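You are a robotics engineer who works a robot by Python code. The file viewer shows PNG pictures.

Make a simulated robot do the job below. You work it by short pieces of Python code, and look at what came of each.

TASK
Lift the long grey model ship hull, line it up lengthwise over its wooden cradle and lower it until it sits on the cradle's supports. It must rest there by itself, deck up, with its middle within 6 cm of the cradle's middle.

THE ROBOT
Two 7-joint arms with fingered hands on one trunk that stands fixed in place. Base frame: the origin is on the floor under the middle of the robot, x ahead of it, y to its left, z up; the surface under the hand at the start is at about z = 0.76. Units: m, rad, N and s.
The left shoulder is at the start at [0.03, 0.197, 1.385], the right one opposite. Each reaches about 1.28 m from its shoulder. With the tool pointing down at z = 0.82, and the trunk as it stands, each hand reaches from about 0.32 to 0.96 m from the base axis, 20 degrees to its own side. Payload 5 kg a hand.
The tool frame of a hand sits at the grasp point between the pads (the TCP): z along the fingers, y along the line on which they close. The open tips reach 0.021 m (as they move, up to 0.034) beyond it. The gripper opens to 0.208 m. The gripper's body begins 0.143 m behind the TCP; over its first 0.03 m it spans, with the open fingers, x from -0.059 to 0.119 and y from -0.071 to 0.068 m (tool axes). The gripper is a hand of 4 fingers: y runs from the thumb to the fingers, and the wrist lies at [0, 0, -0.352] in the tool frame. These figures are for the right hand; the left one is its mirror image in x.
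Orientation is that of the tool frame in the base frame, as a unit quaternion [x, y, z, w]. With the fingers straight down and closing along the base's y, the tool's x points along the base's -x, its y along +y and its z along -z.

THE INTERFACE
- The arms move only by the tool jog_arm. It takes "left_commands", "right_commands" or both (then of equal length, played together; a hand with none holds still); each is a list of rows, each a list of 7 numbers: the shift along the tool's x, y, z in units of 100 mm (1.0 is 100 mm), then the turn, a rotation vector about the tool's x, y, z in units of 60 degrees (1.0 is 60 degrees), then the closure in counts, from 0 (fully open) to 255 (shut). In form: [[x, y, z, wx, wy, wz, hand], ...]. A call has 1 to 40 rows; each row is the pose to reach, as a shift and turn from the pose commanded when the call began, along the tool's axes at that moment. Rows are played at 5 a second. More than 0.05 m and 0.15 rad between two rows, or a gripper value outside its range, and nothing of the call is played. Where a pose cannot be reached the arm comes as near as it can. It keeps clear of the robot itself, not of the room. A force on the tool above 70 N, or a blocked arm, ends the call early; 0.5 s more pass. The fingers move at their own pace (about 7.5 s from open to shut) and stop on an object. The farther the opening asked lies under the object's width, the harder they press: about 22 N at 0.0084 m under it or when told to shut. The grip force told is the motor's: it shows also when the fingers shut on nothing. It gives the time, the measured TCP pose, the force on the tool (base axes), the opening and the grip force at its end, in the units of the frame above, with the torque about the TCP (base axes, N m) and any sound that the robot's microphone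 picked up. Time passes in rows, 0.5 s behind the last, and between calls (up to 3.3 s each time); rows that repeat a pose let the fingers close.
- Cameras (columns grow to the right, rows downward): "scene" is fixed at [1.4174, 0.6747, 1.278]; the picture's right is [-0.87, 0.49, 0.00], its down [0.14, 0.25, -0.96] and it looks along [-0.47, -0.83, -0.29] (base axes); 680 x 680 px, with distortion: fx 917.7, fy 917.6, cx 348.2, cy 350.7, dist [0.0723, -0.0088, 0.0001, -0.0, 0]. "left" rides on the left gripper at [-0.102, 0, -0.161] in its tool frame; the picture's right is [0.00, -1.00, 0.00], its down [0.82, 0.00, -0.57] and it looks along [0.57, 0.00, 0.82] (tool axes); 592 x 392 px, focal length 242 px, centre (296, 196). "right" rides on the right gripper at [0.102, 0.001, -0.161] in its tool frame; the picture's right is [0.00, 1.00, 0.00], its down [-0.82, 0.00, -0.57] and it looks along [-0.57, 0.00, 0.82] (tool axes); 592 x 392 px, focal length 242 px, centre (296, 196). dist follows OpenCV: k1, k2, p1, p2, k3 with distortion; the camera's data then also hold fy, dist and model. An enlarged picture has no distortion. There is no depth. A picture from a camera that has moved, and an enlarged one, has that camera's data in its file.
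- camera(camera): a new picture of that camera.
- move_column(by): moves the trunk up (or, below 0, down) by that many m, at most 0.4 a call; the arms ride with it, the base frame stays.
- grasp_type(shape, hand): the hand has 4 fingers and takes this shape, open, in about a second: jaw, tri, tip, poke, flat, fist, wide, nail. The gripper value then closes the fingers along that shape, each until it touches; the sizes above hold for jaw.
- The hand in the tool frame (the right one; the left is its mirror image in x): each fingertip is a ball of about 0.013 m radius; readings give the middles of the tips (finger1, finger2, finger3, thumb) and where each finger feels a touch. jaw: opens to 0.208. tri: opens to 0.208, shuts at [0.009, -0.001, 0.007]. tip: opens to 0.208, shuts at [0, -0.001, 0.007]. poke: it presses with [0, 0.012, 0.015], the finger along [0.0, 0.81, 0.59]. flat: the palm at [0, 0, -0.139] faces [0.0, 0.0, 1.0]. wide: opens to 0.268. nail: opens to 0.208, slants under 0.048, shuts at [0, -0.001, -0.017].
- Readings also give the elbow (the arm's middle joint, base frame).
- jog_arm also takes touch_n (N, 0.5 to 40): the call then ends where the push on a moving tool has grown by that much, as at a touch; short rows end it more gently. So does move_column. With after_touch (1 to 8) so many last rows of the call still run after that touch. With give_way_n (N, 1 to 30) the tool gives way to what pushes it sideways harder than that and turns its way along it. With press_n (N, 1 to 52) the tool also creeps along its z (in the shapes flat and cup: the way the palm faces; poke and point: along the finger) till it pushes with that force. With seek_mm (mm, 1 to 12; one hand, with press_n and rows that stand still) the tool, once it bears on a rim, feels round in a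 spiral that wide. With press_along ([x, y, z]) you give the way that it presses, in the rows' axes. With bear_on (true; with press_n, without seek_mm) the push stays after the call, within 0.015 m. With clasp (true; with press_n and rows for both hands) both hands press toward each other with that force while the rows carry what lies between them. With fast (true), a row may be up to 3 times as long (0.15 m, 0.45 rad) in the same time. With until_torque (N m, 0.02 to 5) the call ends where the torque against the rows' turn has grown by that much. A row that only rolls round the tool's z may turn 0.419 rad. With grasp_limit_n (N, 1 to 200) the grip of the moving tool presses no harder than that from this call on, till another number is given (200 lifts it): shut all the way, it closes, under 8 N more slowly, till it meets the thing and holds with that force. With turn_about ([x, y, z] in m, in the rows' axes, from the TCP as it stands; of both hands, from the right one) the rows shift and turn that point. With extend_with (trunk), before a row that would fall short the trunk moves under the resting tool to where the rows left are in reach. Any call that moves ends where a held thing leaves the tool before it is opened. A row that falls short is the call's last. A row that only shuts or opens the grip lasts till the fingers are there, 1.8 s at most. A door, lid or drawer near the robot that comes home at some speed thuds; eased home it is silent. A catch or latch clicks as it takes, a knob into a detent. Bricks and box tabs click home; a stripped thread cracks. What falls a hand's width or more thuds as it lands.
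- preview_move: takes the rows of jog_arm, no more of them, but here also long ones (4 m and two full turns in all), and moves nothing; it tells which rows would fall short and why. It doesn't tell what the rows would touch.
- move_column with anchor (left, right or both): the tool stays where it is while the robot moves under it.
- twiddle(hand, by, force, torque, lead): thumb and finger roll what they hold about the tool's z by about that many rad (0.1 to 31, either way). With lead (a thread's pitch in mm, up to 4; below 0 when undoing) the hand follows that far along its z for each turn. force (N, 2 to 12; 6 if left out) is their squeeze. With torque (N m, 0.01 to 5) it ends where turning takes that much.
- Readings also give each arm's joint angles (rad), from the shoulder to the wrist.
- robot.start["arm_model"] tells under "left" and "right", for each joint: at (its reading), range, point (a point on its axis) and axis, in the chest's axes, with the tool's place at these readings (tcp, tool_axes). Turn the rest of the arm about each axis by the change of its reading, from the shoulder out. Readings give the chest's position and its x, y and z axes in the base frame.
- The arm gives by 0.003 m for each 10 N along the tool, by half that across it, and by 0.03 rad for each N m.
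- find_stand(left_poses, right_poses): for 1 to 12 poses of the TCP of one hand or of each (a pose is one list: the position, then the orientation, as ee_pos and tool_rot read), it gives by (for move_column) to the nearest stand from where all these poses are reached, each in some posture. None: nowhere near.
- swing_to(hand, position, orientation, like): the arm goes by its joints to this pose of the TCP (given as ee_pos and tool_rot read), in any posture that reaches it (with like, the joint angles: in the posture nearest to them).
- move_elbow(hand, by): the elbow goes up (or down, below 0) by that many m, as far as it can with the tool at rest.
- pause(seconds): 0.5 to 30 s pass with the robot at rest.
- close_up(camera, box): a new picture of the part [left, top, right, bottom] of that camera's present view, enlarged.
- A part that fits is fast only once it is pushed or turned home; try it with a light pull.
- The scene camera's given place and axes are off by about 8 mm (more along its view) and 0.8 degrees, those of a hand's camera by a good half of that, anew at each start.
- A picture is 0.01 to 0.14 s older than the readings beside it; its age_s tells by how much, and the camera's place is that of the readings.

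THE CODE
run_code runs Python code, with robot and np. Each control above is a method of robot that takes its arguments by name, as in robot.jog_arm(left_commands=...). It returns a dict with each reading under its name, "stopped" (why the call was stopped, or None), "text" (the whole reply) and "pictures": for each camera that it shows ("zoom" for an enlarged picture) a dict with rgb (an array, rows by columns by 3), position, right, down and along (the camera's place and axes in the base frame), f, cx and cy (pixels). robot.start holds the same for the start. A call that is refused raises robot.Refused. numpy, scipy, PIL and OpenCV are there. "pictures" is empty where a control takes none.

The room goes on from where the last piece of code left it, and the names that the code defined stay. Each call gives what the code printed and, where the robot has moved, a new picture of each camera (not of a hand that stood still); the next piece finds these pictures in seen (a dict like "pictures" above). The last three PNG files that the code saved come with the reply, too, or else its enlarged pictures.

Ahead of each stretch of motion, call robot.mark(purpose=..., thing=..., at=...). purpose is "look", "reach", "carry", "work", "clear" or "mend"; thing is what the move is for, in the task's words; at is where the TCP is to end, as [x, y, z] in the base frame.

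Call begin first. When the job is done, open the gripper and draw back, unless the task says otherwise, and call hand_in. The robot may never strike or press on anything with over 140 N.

Request:
begin()

```text
The code runs in /workdir/runs/start0.
time_s: 0.0
left_ee_pos: [0.7522, -0.0427, 1.085]
left_tool_rot: [-0.001, 1.0, 0.0, -0.001]
left_wrist_force: [-0.8, 1.4, 0.2]
left_moment: [0.0, -0.01, -0.03]
left_finger_gap: 0.2079
left_grip_force: 0.0
left_shape: jaw
left_fingertips: [[-0.0372, 0.1169, 0.0078], [-0.0002, 0.1166, 0.007], [0.0376, 0.1168, 0.0081], [-0.0001, -0.1202, 0.0058]]
left_joint angles: [-0.339, 0.932, -0.023, 1.41, -0.389, 0.948, 2.147]
left_elbow: [0.4167, 0.1564, 1.6654]
right_ee_pos: [0.441, -0.6014, 1.0555]
right_tool_rot: [0.0, 1.0, 0.001, -0.001]
right_wrist_force: [0.3, 0.0, -0.1]
right_moment: [0.0, 0.01, 0.0]
right_finger_gap: 0.2077
right_grip_force: 0.1
right_shape: jaw
right_fingertips: [[0.0371, 0.1158, 0.0087], [0.0002, 0.1157, 0.0093], [-0.037, 0.1155, 0.0093], [0.0001, -0.1189, 0.0063]]
right_joint angles: [0.813, 0.34, 0.093, 1.995, -0.504, 0.628, -1.916]
right_elbow: [0.1708, -0.4777, 1.7467]
trunk travel left (down, up): [-0.237, 0.253]
chest position: [0.0051, -0.0015, 1.3821]
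chest axes: [[1.0, 0.0002, -0.0037], [-0.0002, 1.0, 0.0021], [0.0037, -0.0021, 1.0]]
at 0 s; pictures: scene, right, left
```

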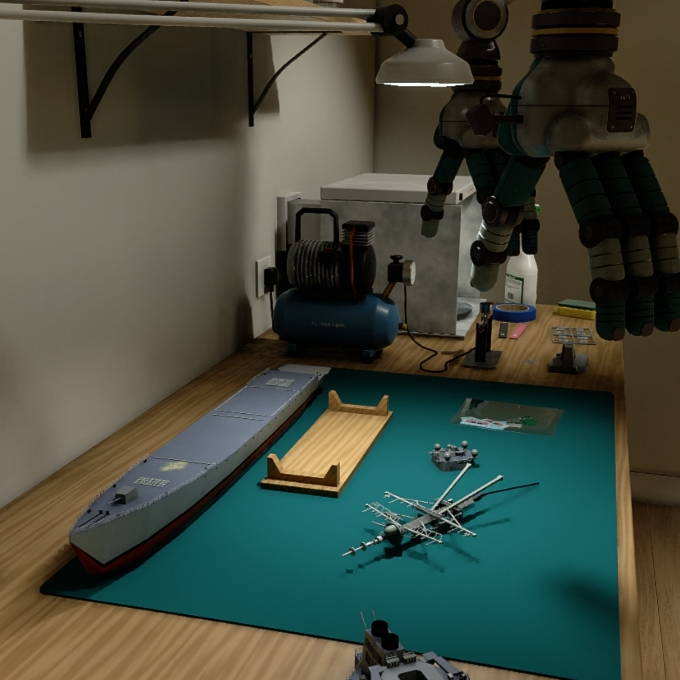

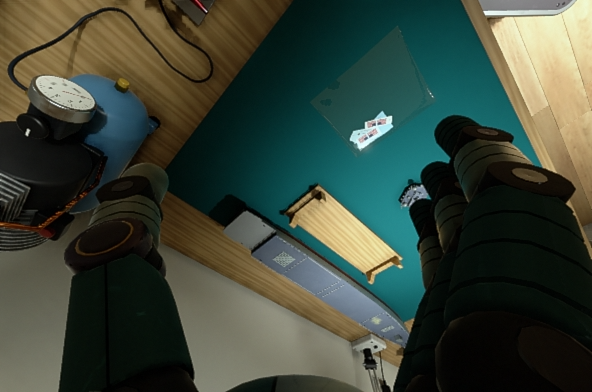

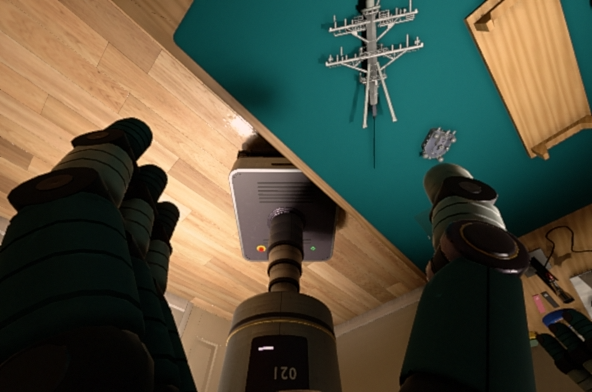

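```python
import numpy as np, cv2
from PIL import Image
s=robot.start
print(s.keys())
for k,p in s['pictures'].items():
    print(k,{a:(b if a!='rgb' else b.shape) for a,b in p.items()})
print(s['arm_model'])
z=robot.close_up(camera='scene',box=[40,330,420,620])
print(z.keys(), {a:(b if a!='rgb' else b.shape) for a,b in z['pictures']['zoom'].items()})
```

```text
dict_keys(['stopped', 'text', 'time_s', 'left_ee_pos', 'left_tool_rot', 'left_wrist_force', 'left_moment', 'left_finger_gap', 'left_grip_force', 'left_shape', 'left_fingertips', 'left_joint angles', 'left_elbow', 'right_ee_pos', 'right_tool_rot', 'right_wrist_force', 'right_moment', 'right_finger_gap', 'right_grip_force', 'right_shape', 'right_fingertips', 'right_joint angles', 'right_elbow', 'trunk travel left (down, up)', 'chest position', 'chest axes', 'pictures', 'arm_model'])
scene {'position': array([1.4174, 0.6747, 1.278 ]), 'right': array([-0.8699,  0.4933,  0.    ]), 'down': array([ 0.1431,  0.2523, -0.957 ]), 'along': array([-0.4721, -0.8325, -0.2901]), 'f': 917.7, 'cx': 348.2, 'cy': 350.7, 'fy': 917.6, 'dist': array([ 0.0723, -0.0088,  0.0001, -0.    ,  0.    ]), 'model': 'radial', 'age_s': 0.118, 'rgb': (680, 680, 3)}
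right {'position': array([ 0.3407, -0.6013,  1.2153]), 'right': array([0.0039, 1.    , 0.0019]), 'down': array([ 0.8213, -0.0043,  0.5704]), 'along': array([ 5.704e-01, -6.000e-04, -8.214e-01]), 'f': 242.3, 'cx': 296.0, 'cy': 196.0, 'age_s': 0.127, 'rgb': (392, 592, 3)}
left {'position': array([ 0.8552, -0.039 ,  1.2453]), 'right': array([ 0.0062, -1.    , -0.0013]), 'down': array([-0.8197, -0.0059,  0.5727]), 'along': array([-0.5727, -0.0025, -0.8198]), 'f': 242.3, 'cx': 296.0, 'cy': 196.0, 'age_s': 0.132, 'rgb': (392, 592, 3)}
{'left': {'at': [-0.33842, 0.9327, -0.02234, 1.41092, -0.38868, 0.94736, 2.14745], 'range': [[-2.25147, 2.25147], [-1.46608, 2.05949], [-2.56563, 2.56563], [0.03491, 2.56563], [-2.86234, 2.86234], [-2.00713, 2.00713], [-3.00197, 3.00197]], 'point': [[0.0255, 0.1385, -0.1657], [0.0249, 0.1999, 0.0014], [0.1332, 0.1934, 0.0952], [0.4108, 0.1594, 0.2845], [0.5358, 0.0977, 0.2354], [0.7414, -0.0357, 0.0619], [0.7418, -0.0359, -0.0081]], 'axis': [[-0.0035, 0.3449, 0.9386], [0.3331, 0.8854, -0.3241], [-0.7553, 0.0448, -0.6539], [0.3204, 0.8956, -0.3087], [-0.6847, 0.4442, 0.5778], [0.5446, 0.8387, 0.0006], [-0.0065, 0.0035, 1.0]], 'slides': [False, False, False, False, False, False, False], 'tcp': [0.7437, -0.0369, -0.2903], 'tool_axes': [[-1.0, -0.0009, -0.0065], [-0.0008, 1.0, -0.0035], [0.0065, -0.0035, -1.0]]}, 'right': {'at': [0.81367, 0.33982, 0.0925, 1.99456, -0.50492, 0.62762, -1.91655], 'range': [[-2.25147, 2.25147], [-1.46608, 2.05949], [-2.56563, 2.56563], [0.03491, 2.56563], [-2.86234, 2.86234], [-2.00713, 2.00713], [-3.00197, 3.00197]], 'point': [[0.0255, -0.1332, -0.1651], [0.0248, -0.1939, 0.0022], [0.0573, -0.2727, 0.1177], [0.1637, -0.4768, 0.3647], [0.264, -0.5352, 0.2733], [0.4316, -0.5957, 0.0316], [0.432, -0.5959, -0.0384]], 'axis':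 [[0.0035, 0.3409, -0.9401], [0.726, 0.6456, 0.2368], [0.2259, -0.5492, 0.8046], [0.6629, 0.6919, 0.2861], [0.5578, -0.2015, -0.8051], [0.3386, 0.9409, -0.0009], [0.0065, -0.0033, -1.0]], 'slides': [False, False, False, False, False, False, False], 'tcp': [0.4338, -0.5968, -0.3206], 'tool_axes': [[-1.0, -0.0003, -0.0065], [-0.0003, 1.0, -0.0033], [0.0065, -0.0033, -1.0]]}}
dict_keys(['stopped', 'text', '1.80 times; it has an f, cx and cy of its own', 'pictures']) {'position': array([1.4174, 0.6747, 1.278 ]), 'right': array([-0.8699,  0.4933,  0.    ]), 'down': array([ 0.1431,  0.2523, -0.957 ]), 'along': array([-0.4721, -0.8325, -0.2901]), 'f': 1652.9, 'cx': 550.6, 'cy': 117.6, 'age_s': 0.118, 'rgb': (680, 680, 3)}
at 0 s; pictures: 002_zoom.png
```

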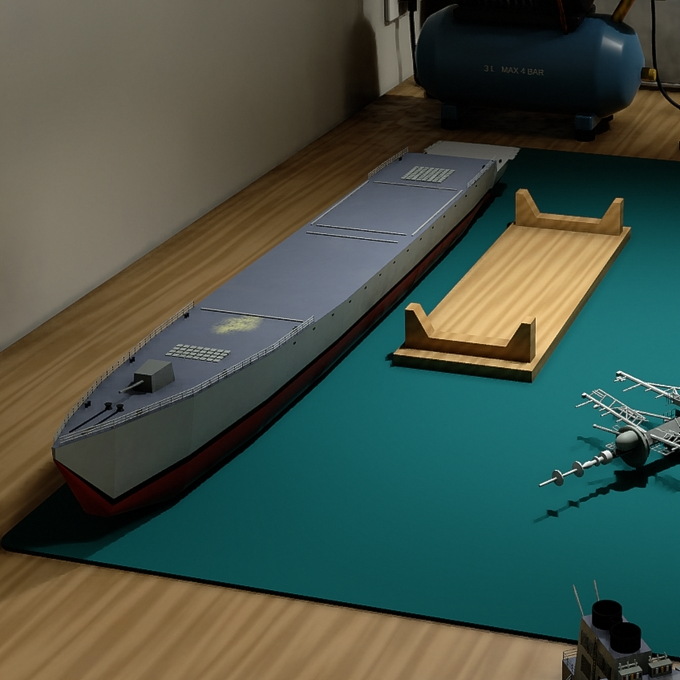

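```python
Z={}
def zoom(name,cam,box):
    z=robot.close_up(camera=cam,box=box)['pictures']['zoom']; Z[name]=z
    Image.fromarray(z['rgb']).save(name+'.png'); print(name,z['f'],z['cx'],z['cy'],z['rgb'].shape); return z
Z['s0']=z['pictures']['zoom']
zoom('r0','right',[200,160,440,360])
zoom('l0','left',[400,0,592,180])
zoom('s1','scene',[245,360,405,520])
```

```text
r0 475.0 249.0 70.6 (392, 592, 3)
l0 527.8 -52.6 426.8 (392, 592, 3)
s1 3904.1 438.4 -39.0 (680, 680, 3)
at 0 s; pictures: r0.png, l0.png, s1.png
```

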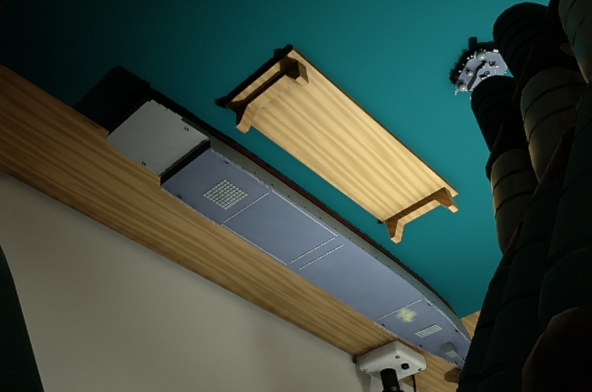

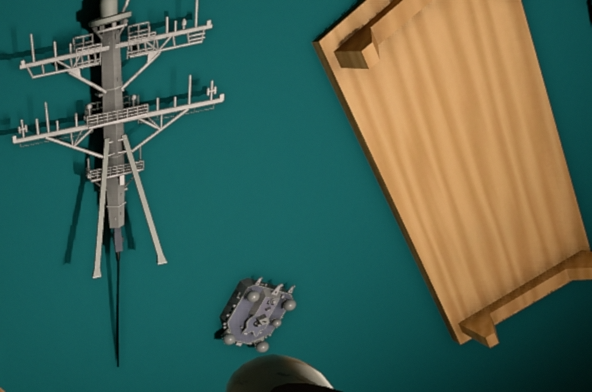

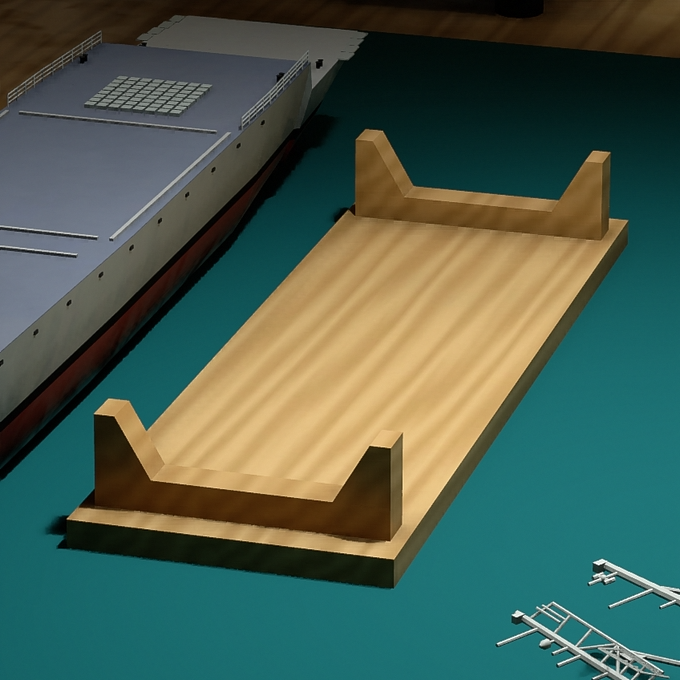

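```python
zoom('r1','right',[270,175,420,290])
zoom('r2','right',[210,190,340,290])
zoom('r3','right',[310,270,430,360])
```

```text
r1 826.1 129.0 71.6 (392, 592, 3)
r2 950.0 378.3 23.5 (392, 592, 3)
r3 1055.6 -26.3 -322.3 (392, 592, 3)
at 0 s; pictures: r1.png, r2.png, r3.png
```

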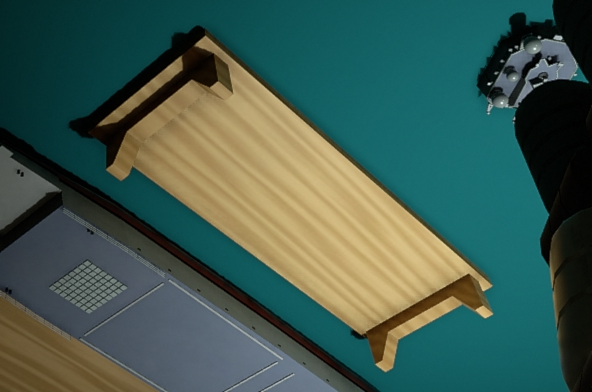

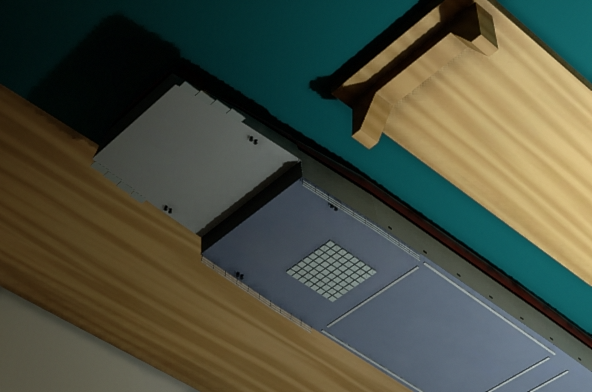

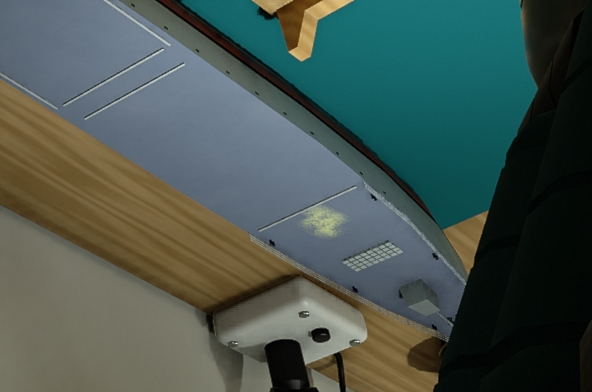

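```python
zoom('s2','scene',[55,430,225,600])
zoom('s3','scene',[130,370,300,540])
zoom('s4','scene',[220,340,340,460])
```

```text
s2 3692.1 1171.4 -316.5 (680, 680, 3)
s3 3683.2 872.3 -77.4 (680, 680, 3)
s4 5202.8 726.1 60.8 (680, 680, 3)
at 0 s; pictures: s2.png, s3.png, s4.png
```

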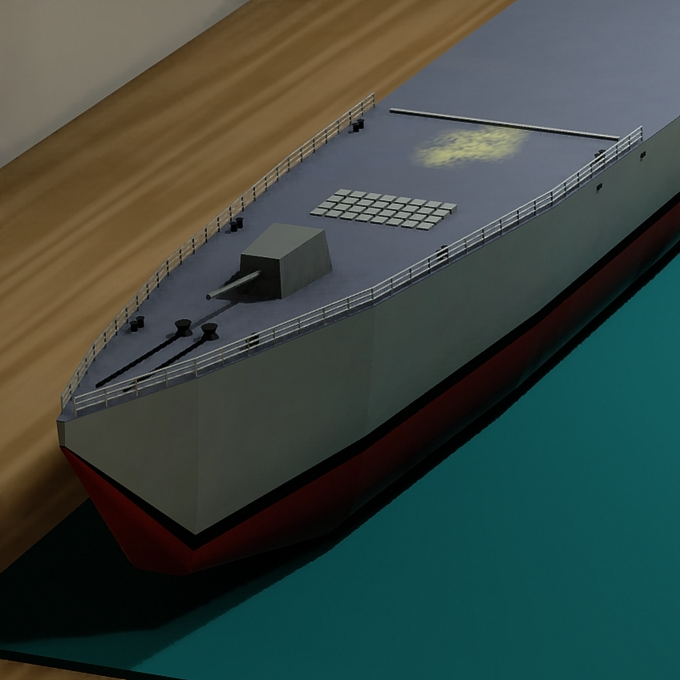

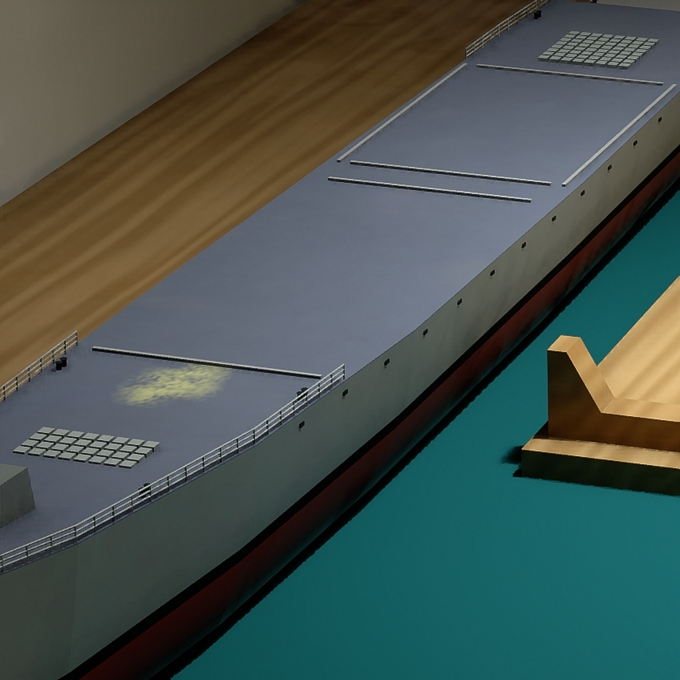

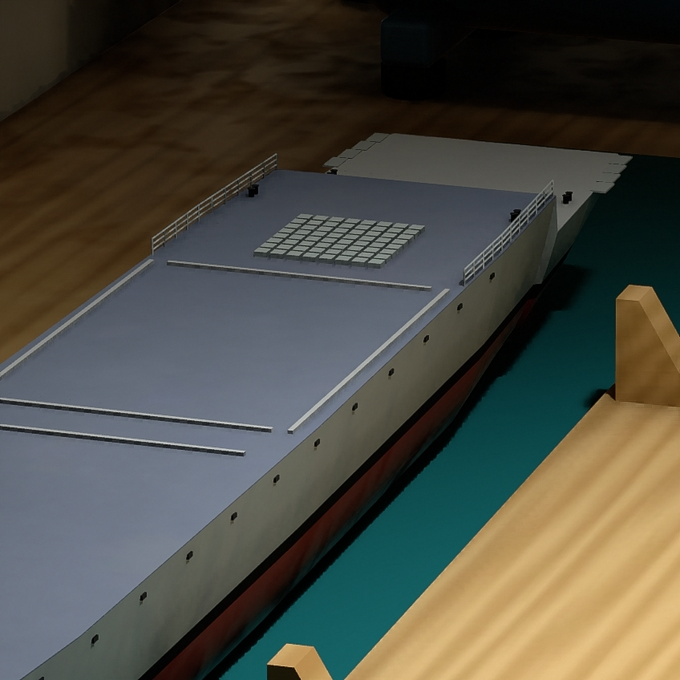

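```python
def ray(p,uv):
    d=p['along']+p['right']*(uv[0]-p['cx'])/p['f']+p['down']*(uv[1]-p['cy'])/p['f']
    return np.array(p['position']),d/np.linalg.norm(d)
def proj(p,X):
    d=np.array(X)-p['position']; z=d@p['along']
    return np.stack([p['cx']+p['f']*(d@p['right'])/z,p['cy']+p['f']*(d@p['down'])/z],-1)
def tri(obs):
    A=np.zeros((3,3));b=np.zeros(3);R=[]
    for n,uv in obs:
        o,d=ray(Z[n],uv);M=np.eye(3)-np.outer(d,d);A+=M;b+=M@o;R.append((o,M))
    X=np.linalg.solve(A,b)
    return X,[round(float(np.linalg.norm(M@(X-o))),4) for o,M in R]
def onz(n,uv,z):
    o,d=ray(Z[n],uv);return o+d*(z-o[2])/d[2]
np.set_printoptions(precision=4,suppress=True)
OBS={
'p_bh':[('s1',(112,407)),('r1',(385,365))],
'p_br':[('s1',(387,439)),('r1',(485,311)),('l0',(352,59))],
'p_sh':[('s1',(369,135)),('r1',(119,172))],
'p_sr':[('s1',(598,157)),('r1',(222,88)),('l0',(488,340))],
'b_br':[('s1',(394,560)),('r1',(492,286)),('l0',(319,41))],
'b_sr':[('s1',(628,221)),('r1',(205,35)),('l0',(460,345))],
'c1f':[('s4',(167,263)),('r2',(326,327))],
'c1r':[('s4',(431,288)),('r2',(417,267))],
'c2f':[('s3',(351,163)),('r3',(63,104))],
'c2r':[('s3',(550,183)),('r3',(163,49))],
'c3f':[('s3',(329,179)),('r3',(85,118))],
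'c3r':[('s3',(530,200)),('r3',(184,64))],
'c4f':[('s3',(93,349)),('r3',(259,231))],
'c4r':[('s3',(321,376)),('r3',(356,187))],
'stf':[('s4',(391,134)),('r2',(95,157))],
'str':[('s4',(617,154)),('r2',(185,82))],
'stepf':[('s4',(277,170)),('r2',(203,254))],
'stepr':[('s4',(555,195)),('r2',(302,177))],
'gun':[('s2',(282,241)),('r3',(424,307))],
}
P={}
for k,o in OBS.items():
    P[k],e=tri(o);print(k,P[k],e)
```

```text
p_bh [ 0.9411 -0.384   0.7811] [0.0043, 0.0043]
p_br [ 0.865  -0.3242  0.7829] [0.0094, 0.007, 0.0095]
p_sh [ 0.7295 -0.6052  0.7703] [0.0069, 0.0069]
p_sr [ 0.6504 -0.5444  0.7783] [0.016, 0.0065, 0.016]
b_br [ 0.8735 -0.3082  0.752 ] [0.011, 0.0075, 0.0108]
b_sr [ 0.6302 -0.5541  0.7457] [0.0167, 0.0067, 0.0172]
c1f [ 0.868  -0.6327  0.7988] [0.0106, 0.0106]
c1r [ 0.8127 -0.573   0.7977] [0.0086, 0.0086]
c2f [ 0.9576 -0.5405  0.8023] [0.0087, 0.0087]
c2r [ 0.9033 -0.4809  0.8021] [0.007, 0.007]
c3f [ 0.9719 -0.5255  0.8034] [0.0085, 0.0085]
c3r [ 0.9176 -0.4664  0.803 ] [0.0069, 0.0069]
c4f [ 1.102  -0.3941  0.8122] [0.0067, 0.0067]
c4r [ 1.0472 -0.3352  0.8121] [0.0053, 0.0053]
stf [ 0.7313 -0.7692  0.7783] [0.011, 0.011]
str [ 0.6786 -0.71    0.7765] [0.0075, 0.0075]
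stepf [ 0.7992 -0.7082  0.7947] [0.0113, 0.0113]
stepr [ 0.737  -0.6431  0.7929] [0.0091, 0.0091]
gun [ 1.1721 -0.2665  0.8345] [0.0047, 0.0047]
at 0 s; pictures: none, as the robot has not moved
```

```python
zoom('s5','scene',[330,390,570,590])
zoom('s6','scene',[400,170,680,360])
zoom('l1','left',[310,0,470,180])
```

```text
s5 2610.3 51.6 -54.5 (680, 680, 3)
s6 2251.5 -126.7 549.5 (680, 680, 3)
l1 527.8 91.3 426.8 (392, 592, 3)
at 0 s; pictures: s5.png, s6.png, l1.png
```

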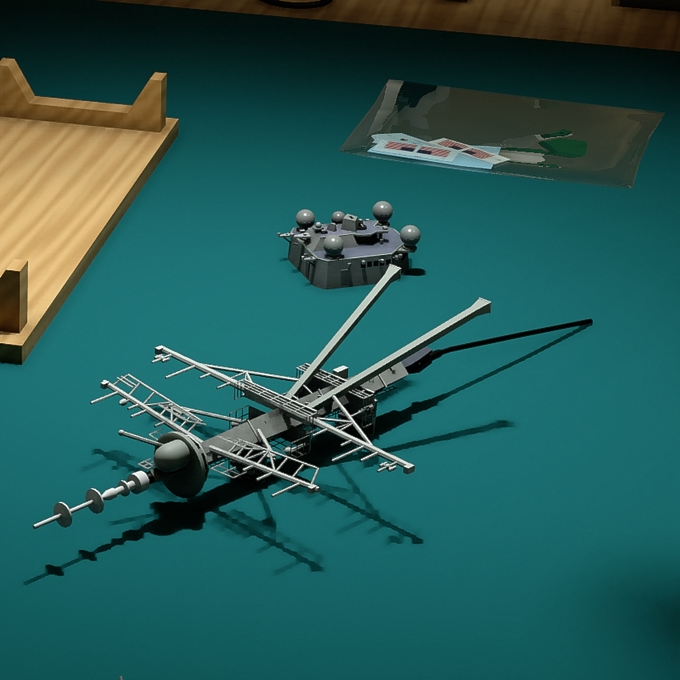

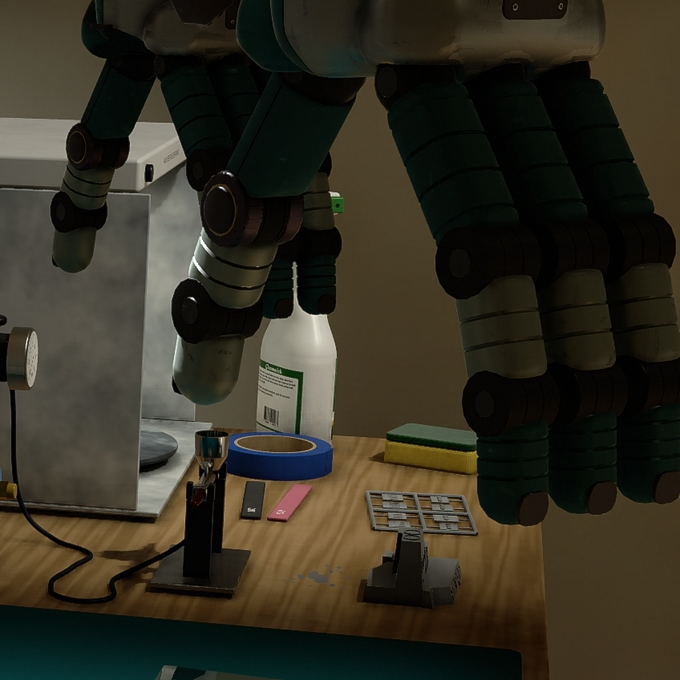

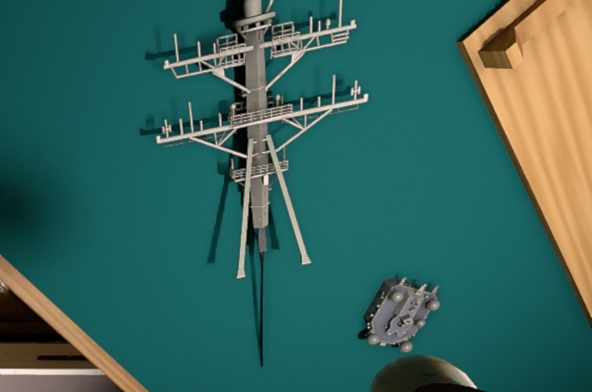

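```python
zoom('r4','right',[290,15,460,165])
zoom('s7','scene',[440,300,640,450])
zoom('l2','left',[380,150,592,350])
```

```text
r4 633.3 89.5 473.0 (392, 592, 3)
s7 3151.3 -314.9 256.6 (680, 680, 3)
l2 475.0 11.8 90.2 (392, 592, 3)
at 0 s; pictures: r4.png, s7.png, l2.png
```

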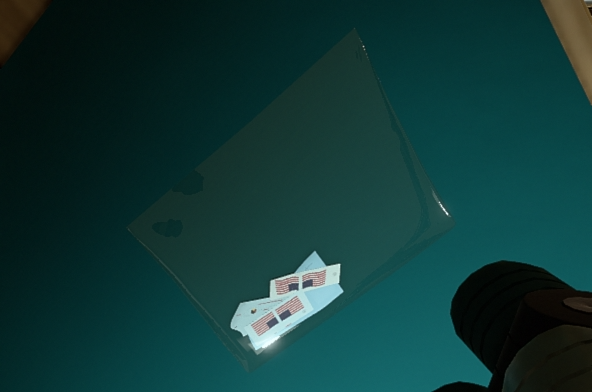

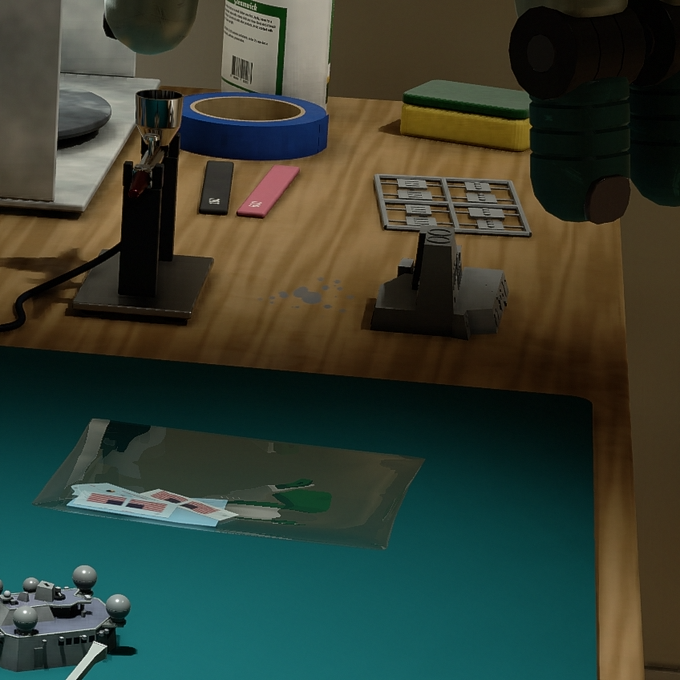

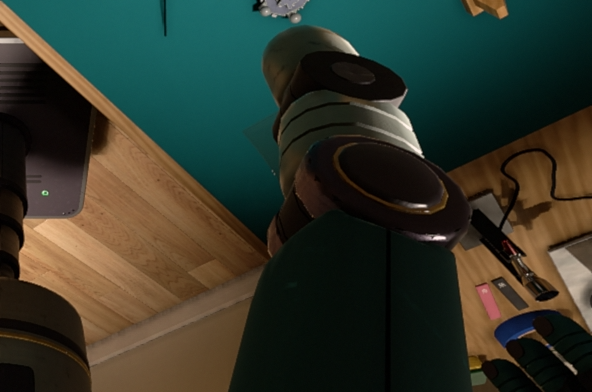

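```python
from scipy.spatial.transform import Rotation as Rot
from scipy.optimize import least_squares
OBS.update({
'bag1':[('s7',(92,419)),('r4',(127,228))],
'bag2':[('s7',(426,458)),('r4',(356,28))],
'bag3':[('s7',(386,549)),('r4',(455,222))],
'bag4':[('s7',(33,504)),('r4',(248,373))],
'mtip':[('s5',(592,322)),('l1',(262,366))],
'mleg1':[('s5',(396,268)),('l1',(306,263))],
'mleg2':[('s5',(486,302)),('l1',(241,276))],
'my1':[('s5',(159,349)),('l1',(366,98))],
'my2':[('s5',(410,468)),('l1',(159,140))],
'my3':[('s5',(105,384)),('l1',(354,25))],
'my4':[('s5',(315,488)),('l1',(166,66))],
'ball1':[('s5',(333,245)),('l1',(398,296)),('r1',(533,46))],
'ball2':[('s5',(305,218)),('l1',(434,305))],
'ball3':[('s5',(382,210)),('l1',(406,346))],
'ball4':[('s5',(410,235)),('l1',(374,339))],
})
OBS['ball1']=[('s5',(333,245)),('l1',(398,296))]
OBS['ball3'].append(('r1',(501,101))); OBS['ball4'].append(('r1',(533,46)))
def tipw(r,h,i):
    return np.array(r[h+'_ee_pos'])+Rot.from_quat(r[h+'_tool_rot']).apply(r[h+'_fingertips'][i])
KN=[('s6',(206,373),tipw(s,'left',3)),('s6',(512,492),tipw(s,'left',0)),('s6',(584,482),tipw(s,'left',1)),('s6',(651,472),tipw(s,'left',2)),('s6',(73,253),tipw(s,'right',3)),('s6',(317,297),tipw(s,'right',0))]
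for n,uv,X in KN: print(uv,proj(Z[n],X))
def adj(p,c):
    q=dict(p);R=Rot.from_rotvec(c[3:6])
    q['position']=np.array(p['position'])+c[:3]
    for k in('right','down','along'): q[k]=R.apply(np.array(p[k]))
    return q
keys=list(OBS); CI={'s':0,'r':1,'l':2}
def res(x):
    C=x[:18].reshape(3,6);X=dict(zip(keys,x[18:].reshape(-1,3)));r=[]
    A={n:adj(Z[n],C[CI[n[0]]]) for n in Z}
    for k in keys:
        for n,uv in OBS[k]:
            r+=list((proj(A[n],X[k])-uv)/(2.0 if n[0]=='s' else 1.2))
    for n,uv,Xk in KN: r+=list((proj(A[n],Xk)-uv)/6)
    r+=list(C[0,:3]/0.007)+list(C[0,3:]/0.012)
    for i in(1,2): r+=list(C[i,:3]/0.004)+list(C[i,3:]/0.008)
    ps=[X[k][2] for k in('p_bh','p_br','p_sh','p_sr')]
    r+=list((np.array(ps)-np.mean(ps))/0.0005)
    r+=[(X['b_br'][2]-X['b_sr'][2])/0.0005]
    for c in('c1','c2','c3','c4','st','step'): r+=[(X[c+'f'][2]-X[c+'r'][2])/0.001]
    return np.array(r)
x0=np.r_[np.zeros(18),np.concatenate([tri(OBS[k])[0] for k in keys])]
sol=least_squares(res,x0,loss='soft_l1')
C=sol.x[:18].reshape(3,6);print(C,sol.cost)
P=dict(zip(keys,sol.x[18:].reshape(-1,3)))
for k in keys: print(k,P[k],[np.round(proj(adj(Z[n],C[CI[n[0]]]),P[k])-uv,1) for n,uv in OBS[k]])
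```

```text
(206, 373) [221.2512 304.6937]
(512, 492) [532.6994 420.0211]
(584, 482) [602.051  406.5537]
(651, 472) [670.6023 398.3285]
(73, 253) [ 88.3751 186.1935]
(317, 297) [334.0443 226.5257]
[[ 0.0005  0.0001  0.0005 -0.0187  0.0242 -0.0048]
 [ 0.0012  0.0007  0.0032  0.0072 -0.0021  0.0024]
 [-0.0007 -0.0033  0.002  -0.0029  0.008   0.0014]] 121.77541305916759
p_bh [ 0.9202 -0.3916  0.8085] [array([1.3, 1.9]), array([-1.1,  1.2])]
p_br [ 0.8529 -0.3258  0.8084] [array([8.8, 1.4]), array([0.2, 0. ]), array([ 9.7, -0.6])]
p_sh [ 0.709  -0.6043  0.8085] [array([0.4, 0.9]), array([-0.2,  0.2])]
p_sr [ 0.6424 -0.5402  0.8081] [array([1.5, 0.1]), array([-0.2,  2. ]), array([0.3, 0.7])]
b_br [ 0.8628 -0.3087  0.7765] [array([ 0.1, -0.5]), array([-2.9,  0.7]), array([-3.,  0.])]
b_sr [ 0.6226 -0.5492  0.7765] [array([ 0.1, -1.1]), array([-0.5,  0.4]), array([-1.5, -0.3])]
c1f [ 0.8469 -0.6309  0.8312] [array([-1.1, -1.3]), array([ 0.6, -1.4])]
c1r [ 0.7912 -0.5742  0.8313] [array([-0.8, -0.6]), array([ 0.4, -0.8])]
c2f [ 0.9367 -0.5422  0.8311] [array([-0.2, -0.6]), array([ 0.2, -0.1])]
c2r [ 0.8818 -0.4855  0.8314] [array([0.1, 0.4]), array([-0.1,  0. ])]
c3f [ 0.9511 -0.5277  0.8316] [array([-0.2, -0.4]), array([ 0.1, -0.2])]
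c3r [ 0.8963 -0.4715  0.8317] [array([0.2, 0.3]), array([-0.1,  0.1])]
c4f [ 1.0828 -0.3984  0.8357] [array([-0.2, -0.4]), array([ 0.2, -0.2])]
c4r [ 1.0276 -0.342   0.8358] [array([0.4, 0.5]), array([-0.2,  0.3])]
stf [ 0.7123 -0.7584  0.8185] [array([0.6, 0.3]), array([-0.2,  0.5])]
str [ 0.6603 -0.7017  0.8187] [array([3.3, 2.9]), array([-1. ,  3.2])]
stepf [ 0.7789 -0.7023  0.8307] [array([-0.8, -0.8]), array([ 0.4, -0.8])]
stepr [ 0.7166 -0.6402  0.8306] [array([-0.8, -0.8]), array([ 0.4, -0.6])]
gun [ 1.1547 -0.2722  0.8549] [array([0.2, 0.2]), array([-0.1,  0.2])]
bag1 [ 0.4521 -0.571   0.7679] [array([-0.4, -0.1]), array([ 0.1, -0.1])]
bag2 [ 0.3406 -0.441   0.768 ] [array([ 0.4, -0.1]), array([-0.1,  0.1])]
bag3 [ 0.4491 -0.3481  0.7692] [array([ 3. , -0.2]), array([-0.6,  0.5])]
bag4 [ 0.5605 -0.4734  0.7702] [array([-0., -0.]), array([ 0., -0.])]
mtip [ 0.5904 -0.2217  0.7656] [array([-0.3,  0. ]), array([-0.1,  0.1])]
mleg1 [ 0.7153 -0.2191  0.8193] [array([-0.1, -0. ]), array([-0.1,  0.1])]
mleg2 [ 0.704  -0.1679  0.8193] [array([-0.4,  0. ]), array([-0.2,  0.2])]
my1 [ 0.8283 -0.2443  0.7928] [array([-0.6, -0.2]), array([-0.2,  0.2])]
my2 [ 0.8001 -0.0952  0.7926] [array([0.4, 0. ]), array([ 0.1, -0.2])]
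my3 [ 0.8706 -0.2223  0.794 ] [array([-1.7, -0.4]), array([-0.5,  0.4])]
my4 [ 0.8468 -0.0962  0.7945] [array([0.8, 0.1]), array([ 0.3, -0.3])]
ball1 [ 0.6746 -0.3239  0.7861] [array([-1.2, -0.1]), array([-0.5,  0.4])]
ball2 [ 0.6666 -0.3595  0.787 ] [array([-1. , -0.1]), array([-0.4,  0.3])]
ball3 [ 0.6264 -0.3503  0.7874] [array([-4.8, -0.3]), array([ 2.3, -1. ]), array([ 21.6, -53.1])]
ball4 [ 0.6291 -0.3311  0.7799] [array([-15.3,   0.9]), array([11.9, -0.1]), array([13.8, -1.3])]
at 0 s; pictures: none, as the robot has not moved
```

```python
OBS['ball3']=OBS['ball3'][:2];OBS['ball4']=OBS['ball4'][:2];OBS['p_br']=OBS['p_br'][:2]
keys=list(OBS)
x0=np.r_[np.zeros(18),np.concatenate([tri(OBS[k])[0] for k in keys])]
sol=least_squares(res,x0,loss='soft_l1')
C=sol.x[:18].reshape(3,6);print(C,sol.cost)
P=dict(zip(keys,sol.x[18:].reshape(-1,3)))
for k in keys: print(k,P[k],[np.round(proj(adj(Z[n],C[CI[n[0]]]),P[k])-uv,1) for n,uv in OBS[k]])
for n,uv,X in KN: print(uv,proj(adj(Z[n],C[0]),X))
zoom('s8','scene',[0,0,340,340])
zoom('s9','scene',[240,0,540,300])
zoom('r5','right',[320,300,440,392])
```

```text
[[ 0.      0.0016  0.0039 -0.0183  0.0204 -0.004 ]
 [ 0.0016  0.0006  0.0023  0.003   0.0001 -0.0053]
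 [-0.0014 -0.0032  0.0001 -0.0066  0.0065  0.0005]] 13.935854991320818
p_bh [ 0.9191 -0.398   0.8065] [array([0.8, 1.1]), array([-0.6,  0.6])]
p_br [ 0.8537 -0.3325  0.8064] [array([0.7, 0.4]), array([-0.4,  0.5])]
p_sh [ 0.7085 -0.6088  0.8066] [array([0.1, 1. ]), array([-0.2, -0. ])]
p_sr [ 0.6416 -0.5441  0.8061] [array([1.9, 0.2]), array([0.2, 0.7]), array([1.3, 0.3])]
b_br [ 0.8624 -0.313   0.7745] [array([-0.9, -0. ]), array([0.1, 0.1]), array([-0.2,  0.5])]
b_sr [ 0.6222 -0.553   0.7745] [array([-0. , -1.3]), array([-0.1, -0.2]), array([-0.5, -1. ])]
c1f [ 0.8464 -0.6365  0.8295] [array([-0.9, -1.1]), array([ 0.5, -1.1])]
c1r [ 0.7906 -0.5792  0.8296] [array([-1. , -0.7]), array([ 0.5, -1. ])]
c2f [ 0.936  -0.5486  0.8293] [array([-0. , -0.4]), array([0.1, 0.1])]
c2r [ 0.881  -0.4915  0.8296] [array([-0.2,  0.2]), array([ 0. , -0.2])]
c3f [ 0.9504 -0.5342  0.8297] [array([-0. , -0.2]), array([0., 0.])]
c3r [ 0.8954 -0.4776  0.8299] [array([-0.2,  0. ]), array([ 0. , -0.1])]
c4f [ 1.0821 -0.4063  0.8334] [array([-0. , -0.2]), array([0., 0.])]
c4r [ 1.0265 -0.3496  0.8336] [array([-0.1,  0.1]), array([ 0. , -0.1])]
stf [ 0.7118 -0.7635  0.8165] [array([1. , 0.6]), array([-0.4,  0.8])]
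str [ 0.6599 -0.706   0.8167] [array([3.4, 3.1]), array([-1. ,  3.4])]
stepf [ 0.7784 -0.7075  0.8289] [array([-0.5, -0.5]), array([ 0.2, -0.4])]
stepr [ 0.716  -0.6448  0.8289] [array([-0.8, -0.7]), array([ 0.4, -0.6])]
gun [ 1.1539 -0.2811  0.8522] [array([0.2, 0.3]), array([-0.2,  0.3])]
bag1 [ 0.452  -0.5737  0.7657] [array([-0.4, -0.1]), array([ 0.1, -0.1])]
bag2 [ 0.3412 -0.4426  0.7658] [array([-0.2,  0. ]), array([ 0., -0.])]
bag3 [ 0.4502 -0.3506  0.7671] [array([ 0.1, -0. ]), array([-0.,  0.])]
bag4 [ 0.5606 -0.4766  0.7682] [array([-1.2, -0.3]), array([ 0.4, -0.5])]
mtip [ 0.5905 -0.2231  0.7642] [array([-0.1,  0. ]), array([-0.1,  0.1])]
mleg1 [ 0.7155 -0.2202  0.8185] [array([0.2, 0. ]), array([ 0.1, -0.1])]
mleg2 [ 0.7043 -0.169   0.8184] [array([-0.3,  0. ]), array([-0.1,  0.1])]
my1 [ 0.8283 -0.2459  0.792 ] [array([0.3, 0.1]), array([ 0.1, -0.1])]
my2 [ 0.8002 -0.0965  0.7918] [array([0.3, 0. ]), array([ 0.1, -0.2])]
my3 [ 0.8705 -0.2239  0.7932] [array([-0.6, -0.2]), array([-0.2,  0.2])]
my4 [ 0.8469 -0.0977  0.7937] [array([1. , 0.1]), array([ 0.4, -0.4])]
ball1 [ 0.6745 -0.3255  0.7848] [array([-0.6, -0.1]), array([-0.2,  0.2])]
ball2 [ 0.6665 -0.3613  0.7857] [array([-0.3, -0. ]), array([-0.1,  0.1])]
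ball3 [ 0.6252 -0.3498  0.7864] [array([0.1, 0. ]), array([ 0., -0.])]
ball4 [ 0.6317 -0.3173  0.785 ] [array([-0.1, -0. ]), array([-0.,  0.])]
(206, 373) [204.9535 373.8106]
(512, 492) [513.3495 492.4859]
(584, 482) [582.2323 479.4414]
(651, 472) [650.2904 471.6032]
(73, 253) [ 74.2373 252.4955]
(317, 297) [317.8935 294.9765]
s8 1853.7 696.3 701.2 (680, 680, 3)
s9 2085.6 245.5 789.4 (680, 680, 3)
r5 1032.6 -61.9 -443.1 (392, 592, 3)
at 0 s; pictures: s8.png, s9.png, r5.png
```

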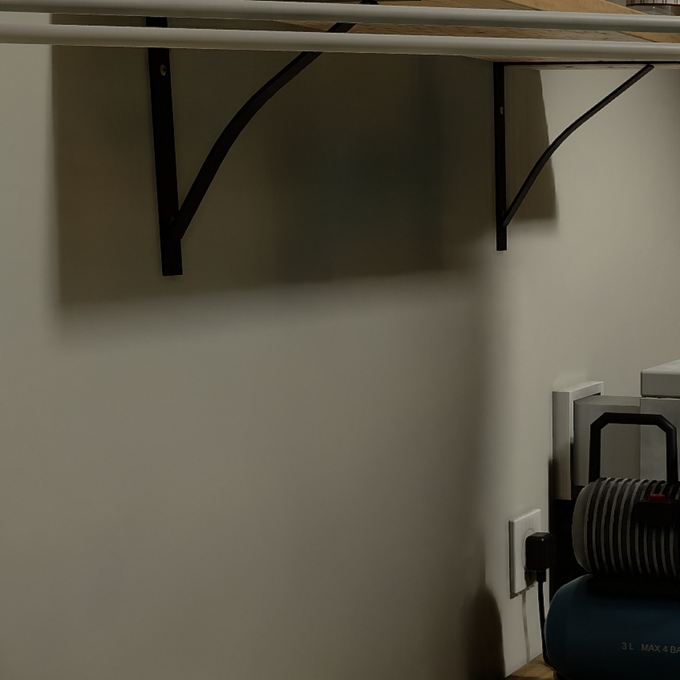

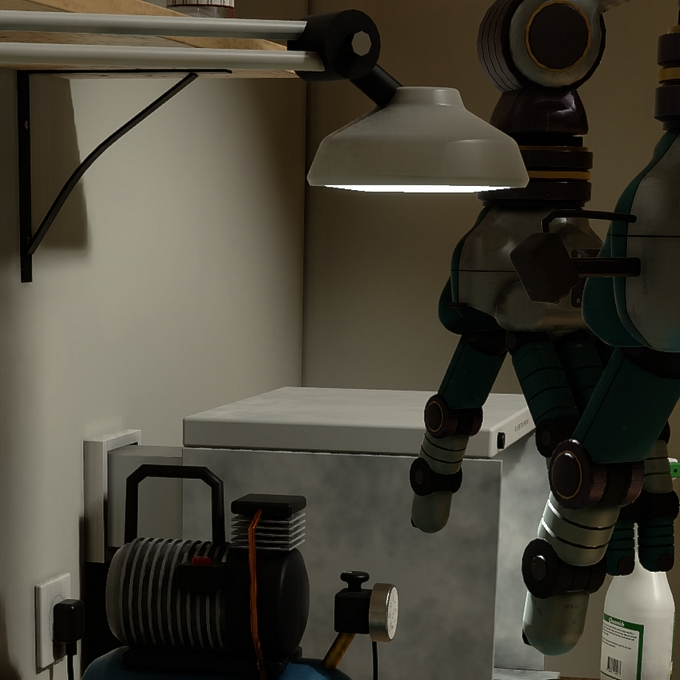

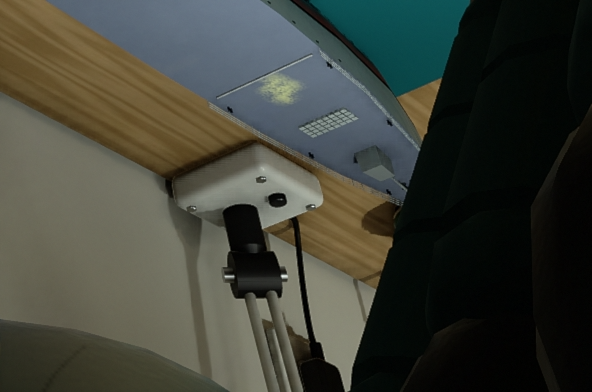

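```python
Z0=dict(Z)
Z0['rS']=s['pictures']['right'];Z0['lS']=s['pictures']['left']
Z={n:adj(p,C[CI[n[0]]]) for n,p in Z0.items()}
zm=0.763
print('cradle base bottom', [onz('s1',(394,587),z) for z in (0.760,0.763,0.765)],P['b_br'])
print('lamp base',[onz('r5',uv,0.79) for uv in[(190,210),(262,180),(311,207),(241,213)]])
print('wall',[onz('r5',uv,0.76) for uv in[(0,92),(165,188),(375,290)]],[onz('s0',uv,0.76) for uv in[(0,352),(380,95)]],onz('r0',(0,170),0.76))
# light from shadows
def lines(L):
    A=np.zeros((3,3));b=np.zeros(3)
    for o,d in L:
        d=d/np.linalg.norm(d);M=np.eye(3)-np.outer(d,d);A+=M;b+=M@o
    return np.linalg.solve(A,b)
sh={'mleg2':onz('s5',(508,424),zm),'my2':onz('s5',(419,542),zm),'my4':onz('s5',(319,569),zm)}
print(sh, onz('l1',(211,262),zm))
o,d=ray(Z['s9'],(417,188))
for k in sh:
    dd=P[k]-sh[k]; print(k,sh[k]+dd*(1.3-zm)/dd[2], lines([(o,d),(sh[k],dd)]))
for t in(1.0,1.1,1.2,1.3,1.4):print(t,o+d*t,'diam',221/2085.6*t*(d@Z['s9']['along']))
# hull frame
mids=np.array([(P[c+'f']+P[c+'r'])/2 for c in('st','step','c1','c2','c3','c4')]);print(mids)
u=mids[-1]-mids[1];u[2]=0;u/=np.linalg.norm(u);v=np.array([-u[1],u[0],0]);print('hull ang',np.degrees(np.arctan2(u[1],u[0])))
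def onplane(n,uv,p0,nn):
    o,d=ray(Z[n],uv);return o+d*((p0-o)@nn)/(d@nn)
bow=onplane('s2',(60,420),mids[3],v);print('bow',bow,onplane('s2',(61,446),mids[3],v),onplane('s2',(135,568),mids[3],v))
HM=(bow+mids[0])/2;print('hull mid',HM,'len',(bow-mids[0])@u)
CM=np.mean([P[k] for k in('p_bh','p_br','p_sh','p_sr')],0);cu=(P['p_bh']+P['p_br']-P['p_sh']-P['p_sr'])/2;print('cradle',CM,np.linalg.norm(cu),np.degrees(np.arctan2(cu[1],cu[0])))
print('offset',(CM-HM)@u,(CM-HM)@v)
```

```text
cradle base bottom [array([ 0.8565, -0.3229,  0.76  ]), array([ 0.8597, -0.3171,  0.763 ]), array([ 0.8619, -0.3133,  0.765 ])] [ 0.8624 -0.313   0.7745]
lamp base [array([ 1.3584, -0.3809,  0.79  ]), array([ 1.3029, -0.3254,  0.79  ]), array([ 1.3548, -0.2726,  0.79  ]), array([ 1.3653, -0.3339,  0.79  ])]
wall [array([ 1.2098, -0.5542,  0.76  ]), array([ 1.3842, -0.3948,  0.76  ]), array([ 1.62 , -0.143,  0.76 ])] [array([ 1.1926, -0.5718,  0.76  ]), array([ 0.6058, -1.161 ,  0.76  ])] [ 0.8212 -0.9432  0.76  ]
{'mleg2': array([ 0.6987, -0.1555,  0.763 ]), 'my2': array([ 0.8015, -0.0869,  0.763 ]), 'my4': array([ 0.8506, -0.0884,  0.763 ])} [ 0.6979 -0.1557  0.763 ]
mleg2 [ 0.7529 -0.2861  1.3   ] [ 0.7556 -0.2877  1.2979]
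my2 [ 0.7772 -0.2667  1.3   ] [ 0.7765 -0.2649  1.2966]
my4 [ 0.7853 -0.2497  1.3   ] [ 0.786  -0.2488  1.2965]
1.0 [ 0.8539 -0.1497  1.2949] diam 0.10150489006304375
1.1 [ 0.7975 -0.2323  1.2962] diam 0.11165537906934814
1.2 [ 0.7412 -0.3149  1.2975] diam 0.12180586807565251
1.3 [ 0.6848 -0.3975  1.2988] diam 0.13195635708195688
1.4 [ 0.6285 -0.4801  1.3001] diam 0.14210684608826124
[[ 0.6858 -0.7348  0.8166]
 [ 0.7472 -0.6761  0.8289]
 [ 0.8185 -0.6079  0.8295]
 [ 0.9085 -0.52    0.8294]
 [ 0.9229 -0.5059  0.8298]
 [ 1.0543 -0.378   0.8335]]
hull ang 44.16107256960091
bow [ 1.2347 -0.2032  0.8508] [ 1.235  -0.2029  0.8437] [ 1.2142 -0.2231  0.794 ]
hull mid [ 0.9603 -0.469   0.8337] len 0.7640386378150765
cradle [ 0.7807 -0.4708  0.8064] 0.2987629137254853 44.974478882516614
offset -0.13007028376034 0.12375148851415409
at 0 s; pictures: none, as the robot has not moved
```

```python
H0=np.array([HM[0],HM[1],0.])
def hf(X): d=np.array(X)-H0; return np.array([d@u,d@v,d[2]])
for k in P:
    if k[0] in 'pcsg' or k[:2]=='b_': print(k,hf(P[k]))
print('edge robot side')
for n,uv,z in[('s3',(420,324),0.831),('s3',(345,378),0.834),('s3',(560,200),0.829),('s3',(680,97),0.829),('s2',(373,303),0.843),('s2',(197,376),0.847),('s2',(565,196),0.838)]: print(hf(onz(n,uv,z)))
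print('far side')
for n,uv,z in[('s3',(200,252),0.831),('s3',(77,343),0.834),('s3',(330,157),0.829),('s3',(465,58),0.829),('s2',(170,270),0.843),('s2',(97,352),0.847)]: print(hf(onz(n,uv,z)))
print('cradle floor',[hf(onplane('s1',uv,P['p_bh']+0.006*u,cu)) for uv in[(151,480),(331,502),(119,418),(370,446),(95,506),(390,541)]])
nw=np.array([1,-1,0])/2**.5; pw=np.array([1.1926,-0.5718,0])
a=onplane('s9',(22,70),pw,nw);print('bracket',a,hf(a)); b=onplane('s9',(232,72),a,u);print(b,hf(b)); b=onplane('s9',(300,72),a,u);print(b,hf(b))
a=onplane('s8',(157,18),pw,nw);print('bracket2',a,hf(a))
# ortho view
def ortho(p,z,S=(-0.42,0.42),V=(-0.1,0.2),k=1500):
    ss,vv=np.meshgrid(np.arange(S[0],S[1],1/k),np.arange(V[1],V[0],-1/k))
    X=H0+ss[...,None]*u+vv[...,None]*v+np.array([0,0,z]);m=proj(p,X).astype(np.float32)
    return cv2.remap(p['rgb'],m[...,0],m[...,1],cv2.INTER_CUBIC)
Image.fromarray(np.vstack([ortho(Z['s0'],0.83),ortho(Z['r0'],0.83)])).save('o.png')
```

```text
p_bh [0.02   0.0796 0.8065]
p_br [0.0186 0.1721 0.8064]
p_sh [-0.278   0.0751  0.8066]
p_sr [-0.2809  0.1681  0.8061]
b_br [0.0385 0.1801 0.7745]
b_sr [-0.301   0.1753  0.7745]
c1f [-0.1984 -0.0408  0.8295]
c1r [-0.1985  0.0391  0.8296]
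c2f [-0.0729 -0.0402  0.8293]
c2r [-0.0726  0.0391  0.8296]
c3f [-0.0525 -0.0399  0.8297]
c3r [-0.0525  0.039   0.8299]
c4f [ 0.1311 -0.0399  0.8334]
c4r [0.1307 0.0395 0.8336]
stf [-0.3834 -0.0382  0.8165]
str [-0.3807  0.0392  0.8167]
stepf [-0.2966 -0.0444  0.8289]
stepr [-0.2977  0.044   0.8289]
gun [ 0.2698 -0.0001  0.8522]
edge robot side
[0.0743 0.0495 0.831 ]
[0.1309 0.0479 0.834 ]
[-0.0581  0.0486  0.829 ]
[-0.1851  0.051   0.829 ]
[0.2812 0.0338 0.843 ]
[0.3429 0.0154 0.847 ]
[0.187  0.0476 0.838 ]
far side
[ 0.0345 -0.0494  0.831 ]
[ 0.1295 -0.0464  0.834 ]
[-0.077  -0.0505  0.829 ]
[-0.2071 -0.0491  0.829 ]
[ 0.2784 -0.0312  0.843 ]
[ 0.338  -0.0174  0.847 ]
cradle floor [array([0.0258, 0.0946, 0.7857]), array([0.0249, 0.1553, 0.7854]), array([0.0259, 0.084 , 0.8059]), array([0.0247, 0.1681, 0.8061]), array([0.026 , 0.0753, 0.7743]), array([0.0246, 0.1749, 0.7744])]
bracket [ 0.5987 -1.1657  1.4082] [-0.7448 -0.2479  1.4082]
[ 0.4598 -1.0227  1.4047] [-0.7448 -0.0485  1.4047]
[ 0.4164 -0.978   1.4041] [-0.7448  0.0138  1.4041]
bracket2 [ 1.0628 -0.7016  1.3952] [-0.0884 -0.2383  1.3952]
at 0 s; pictures: o.png
```

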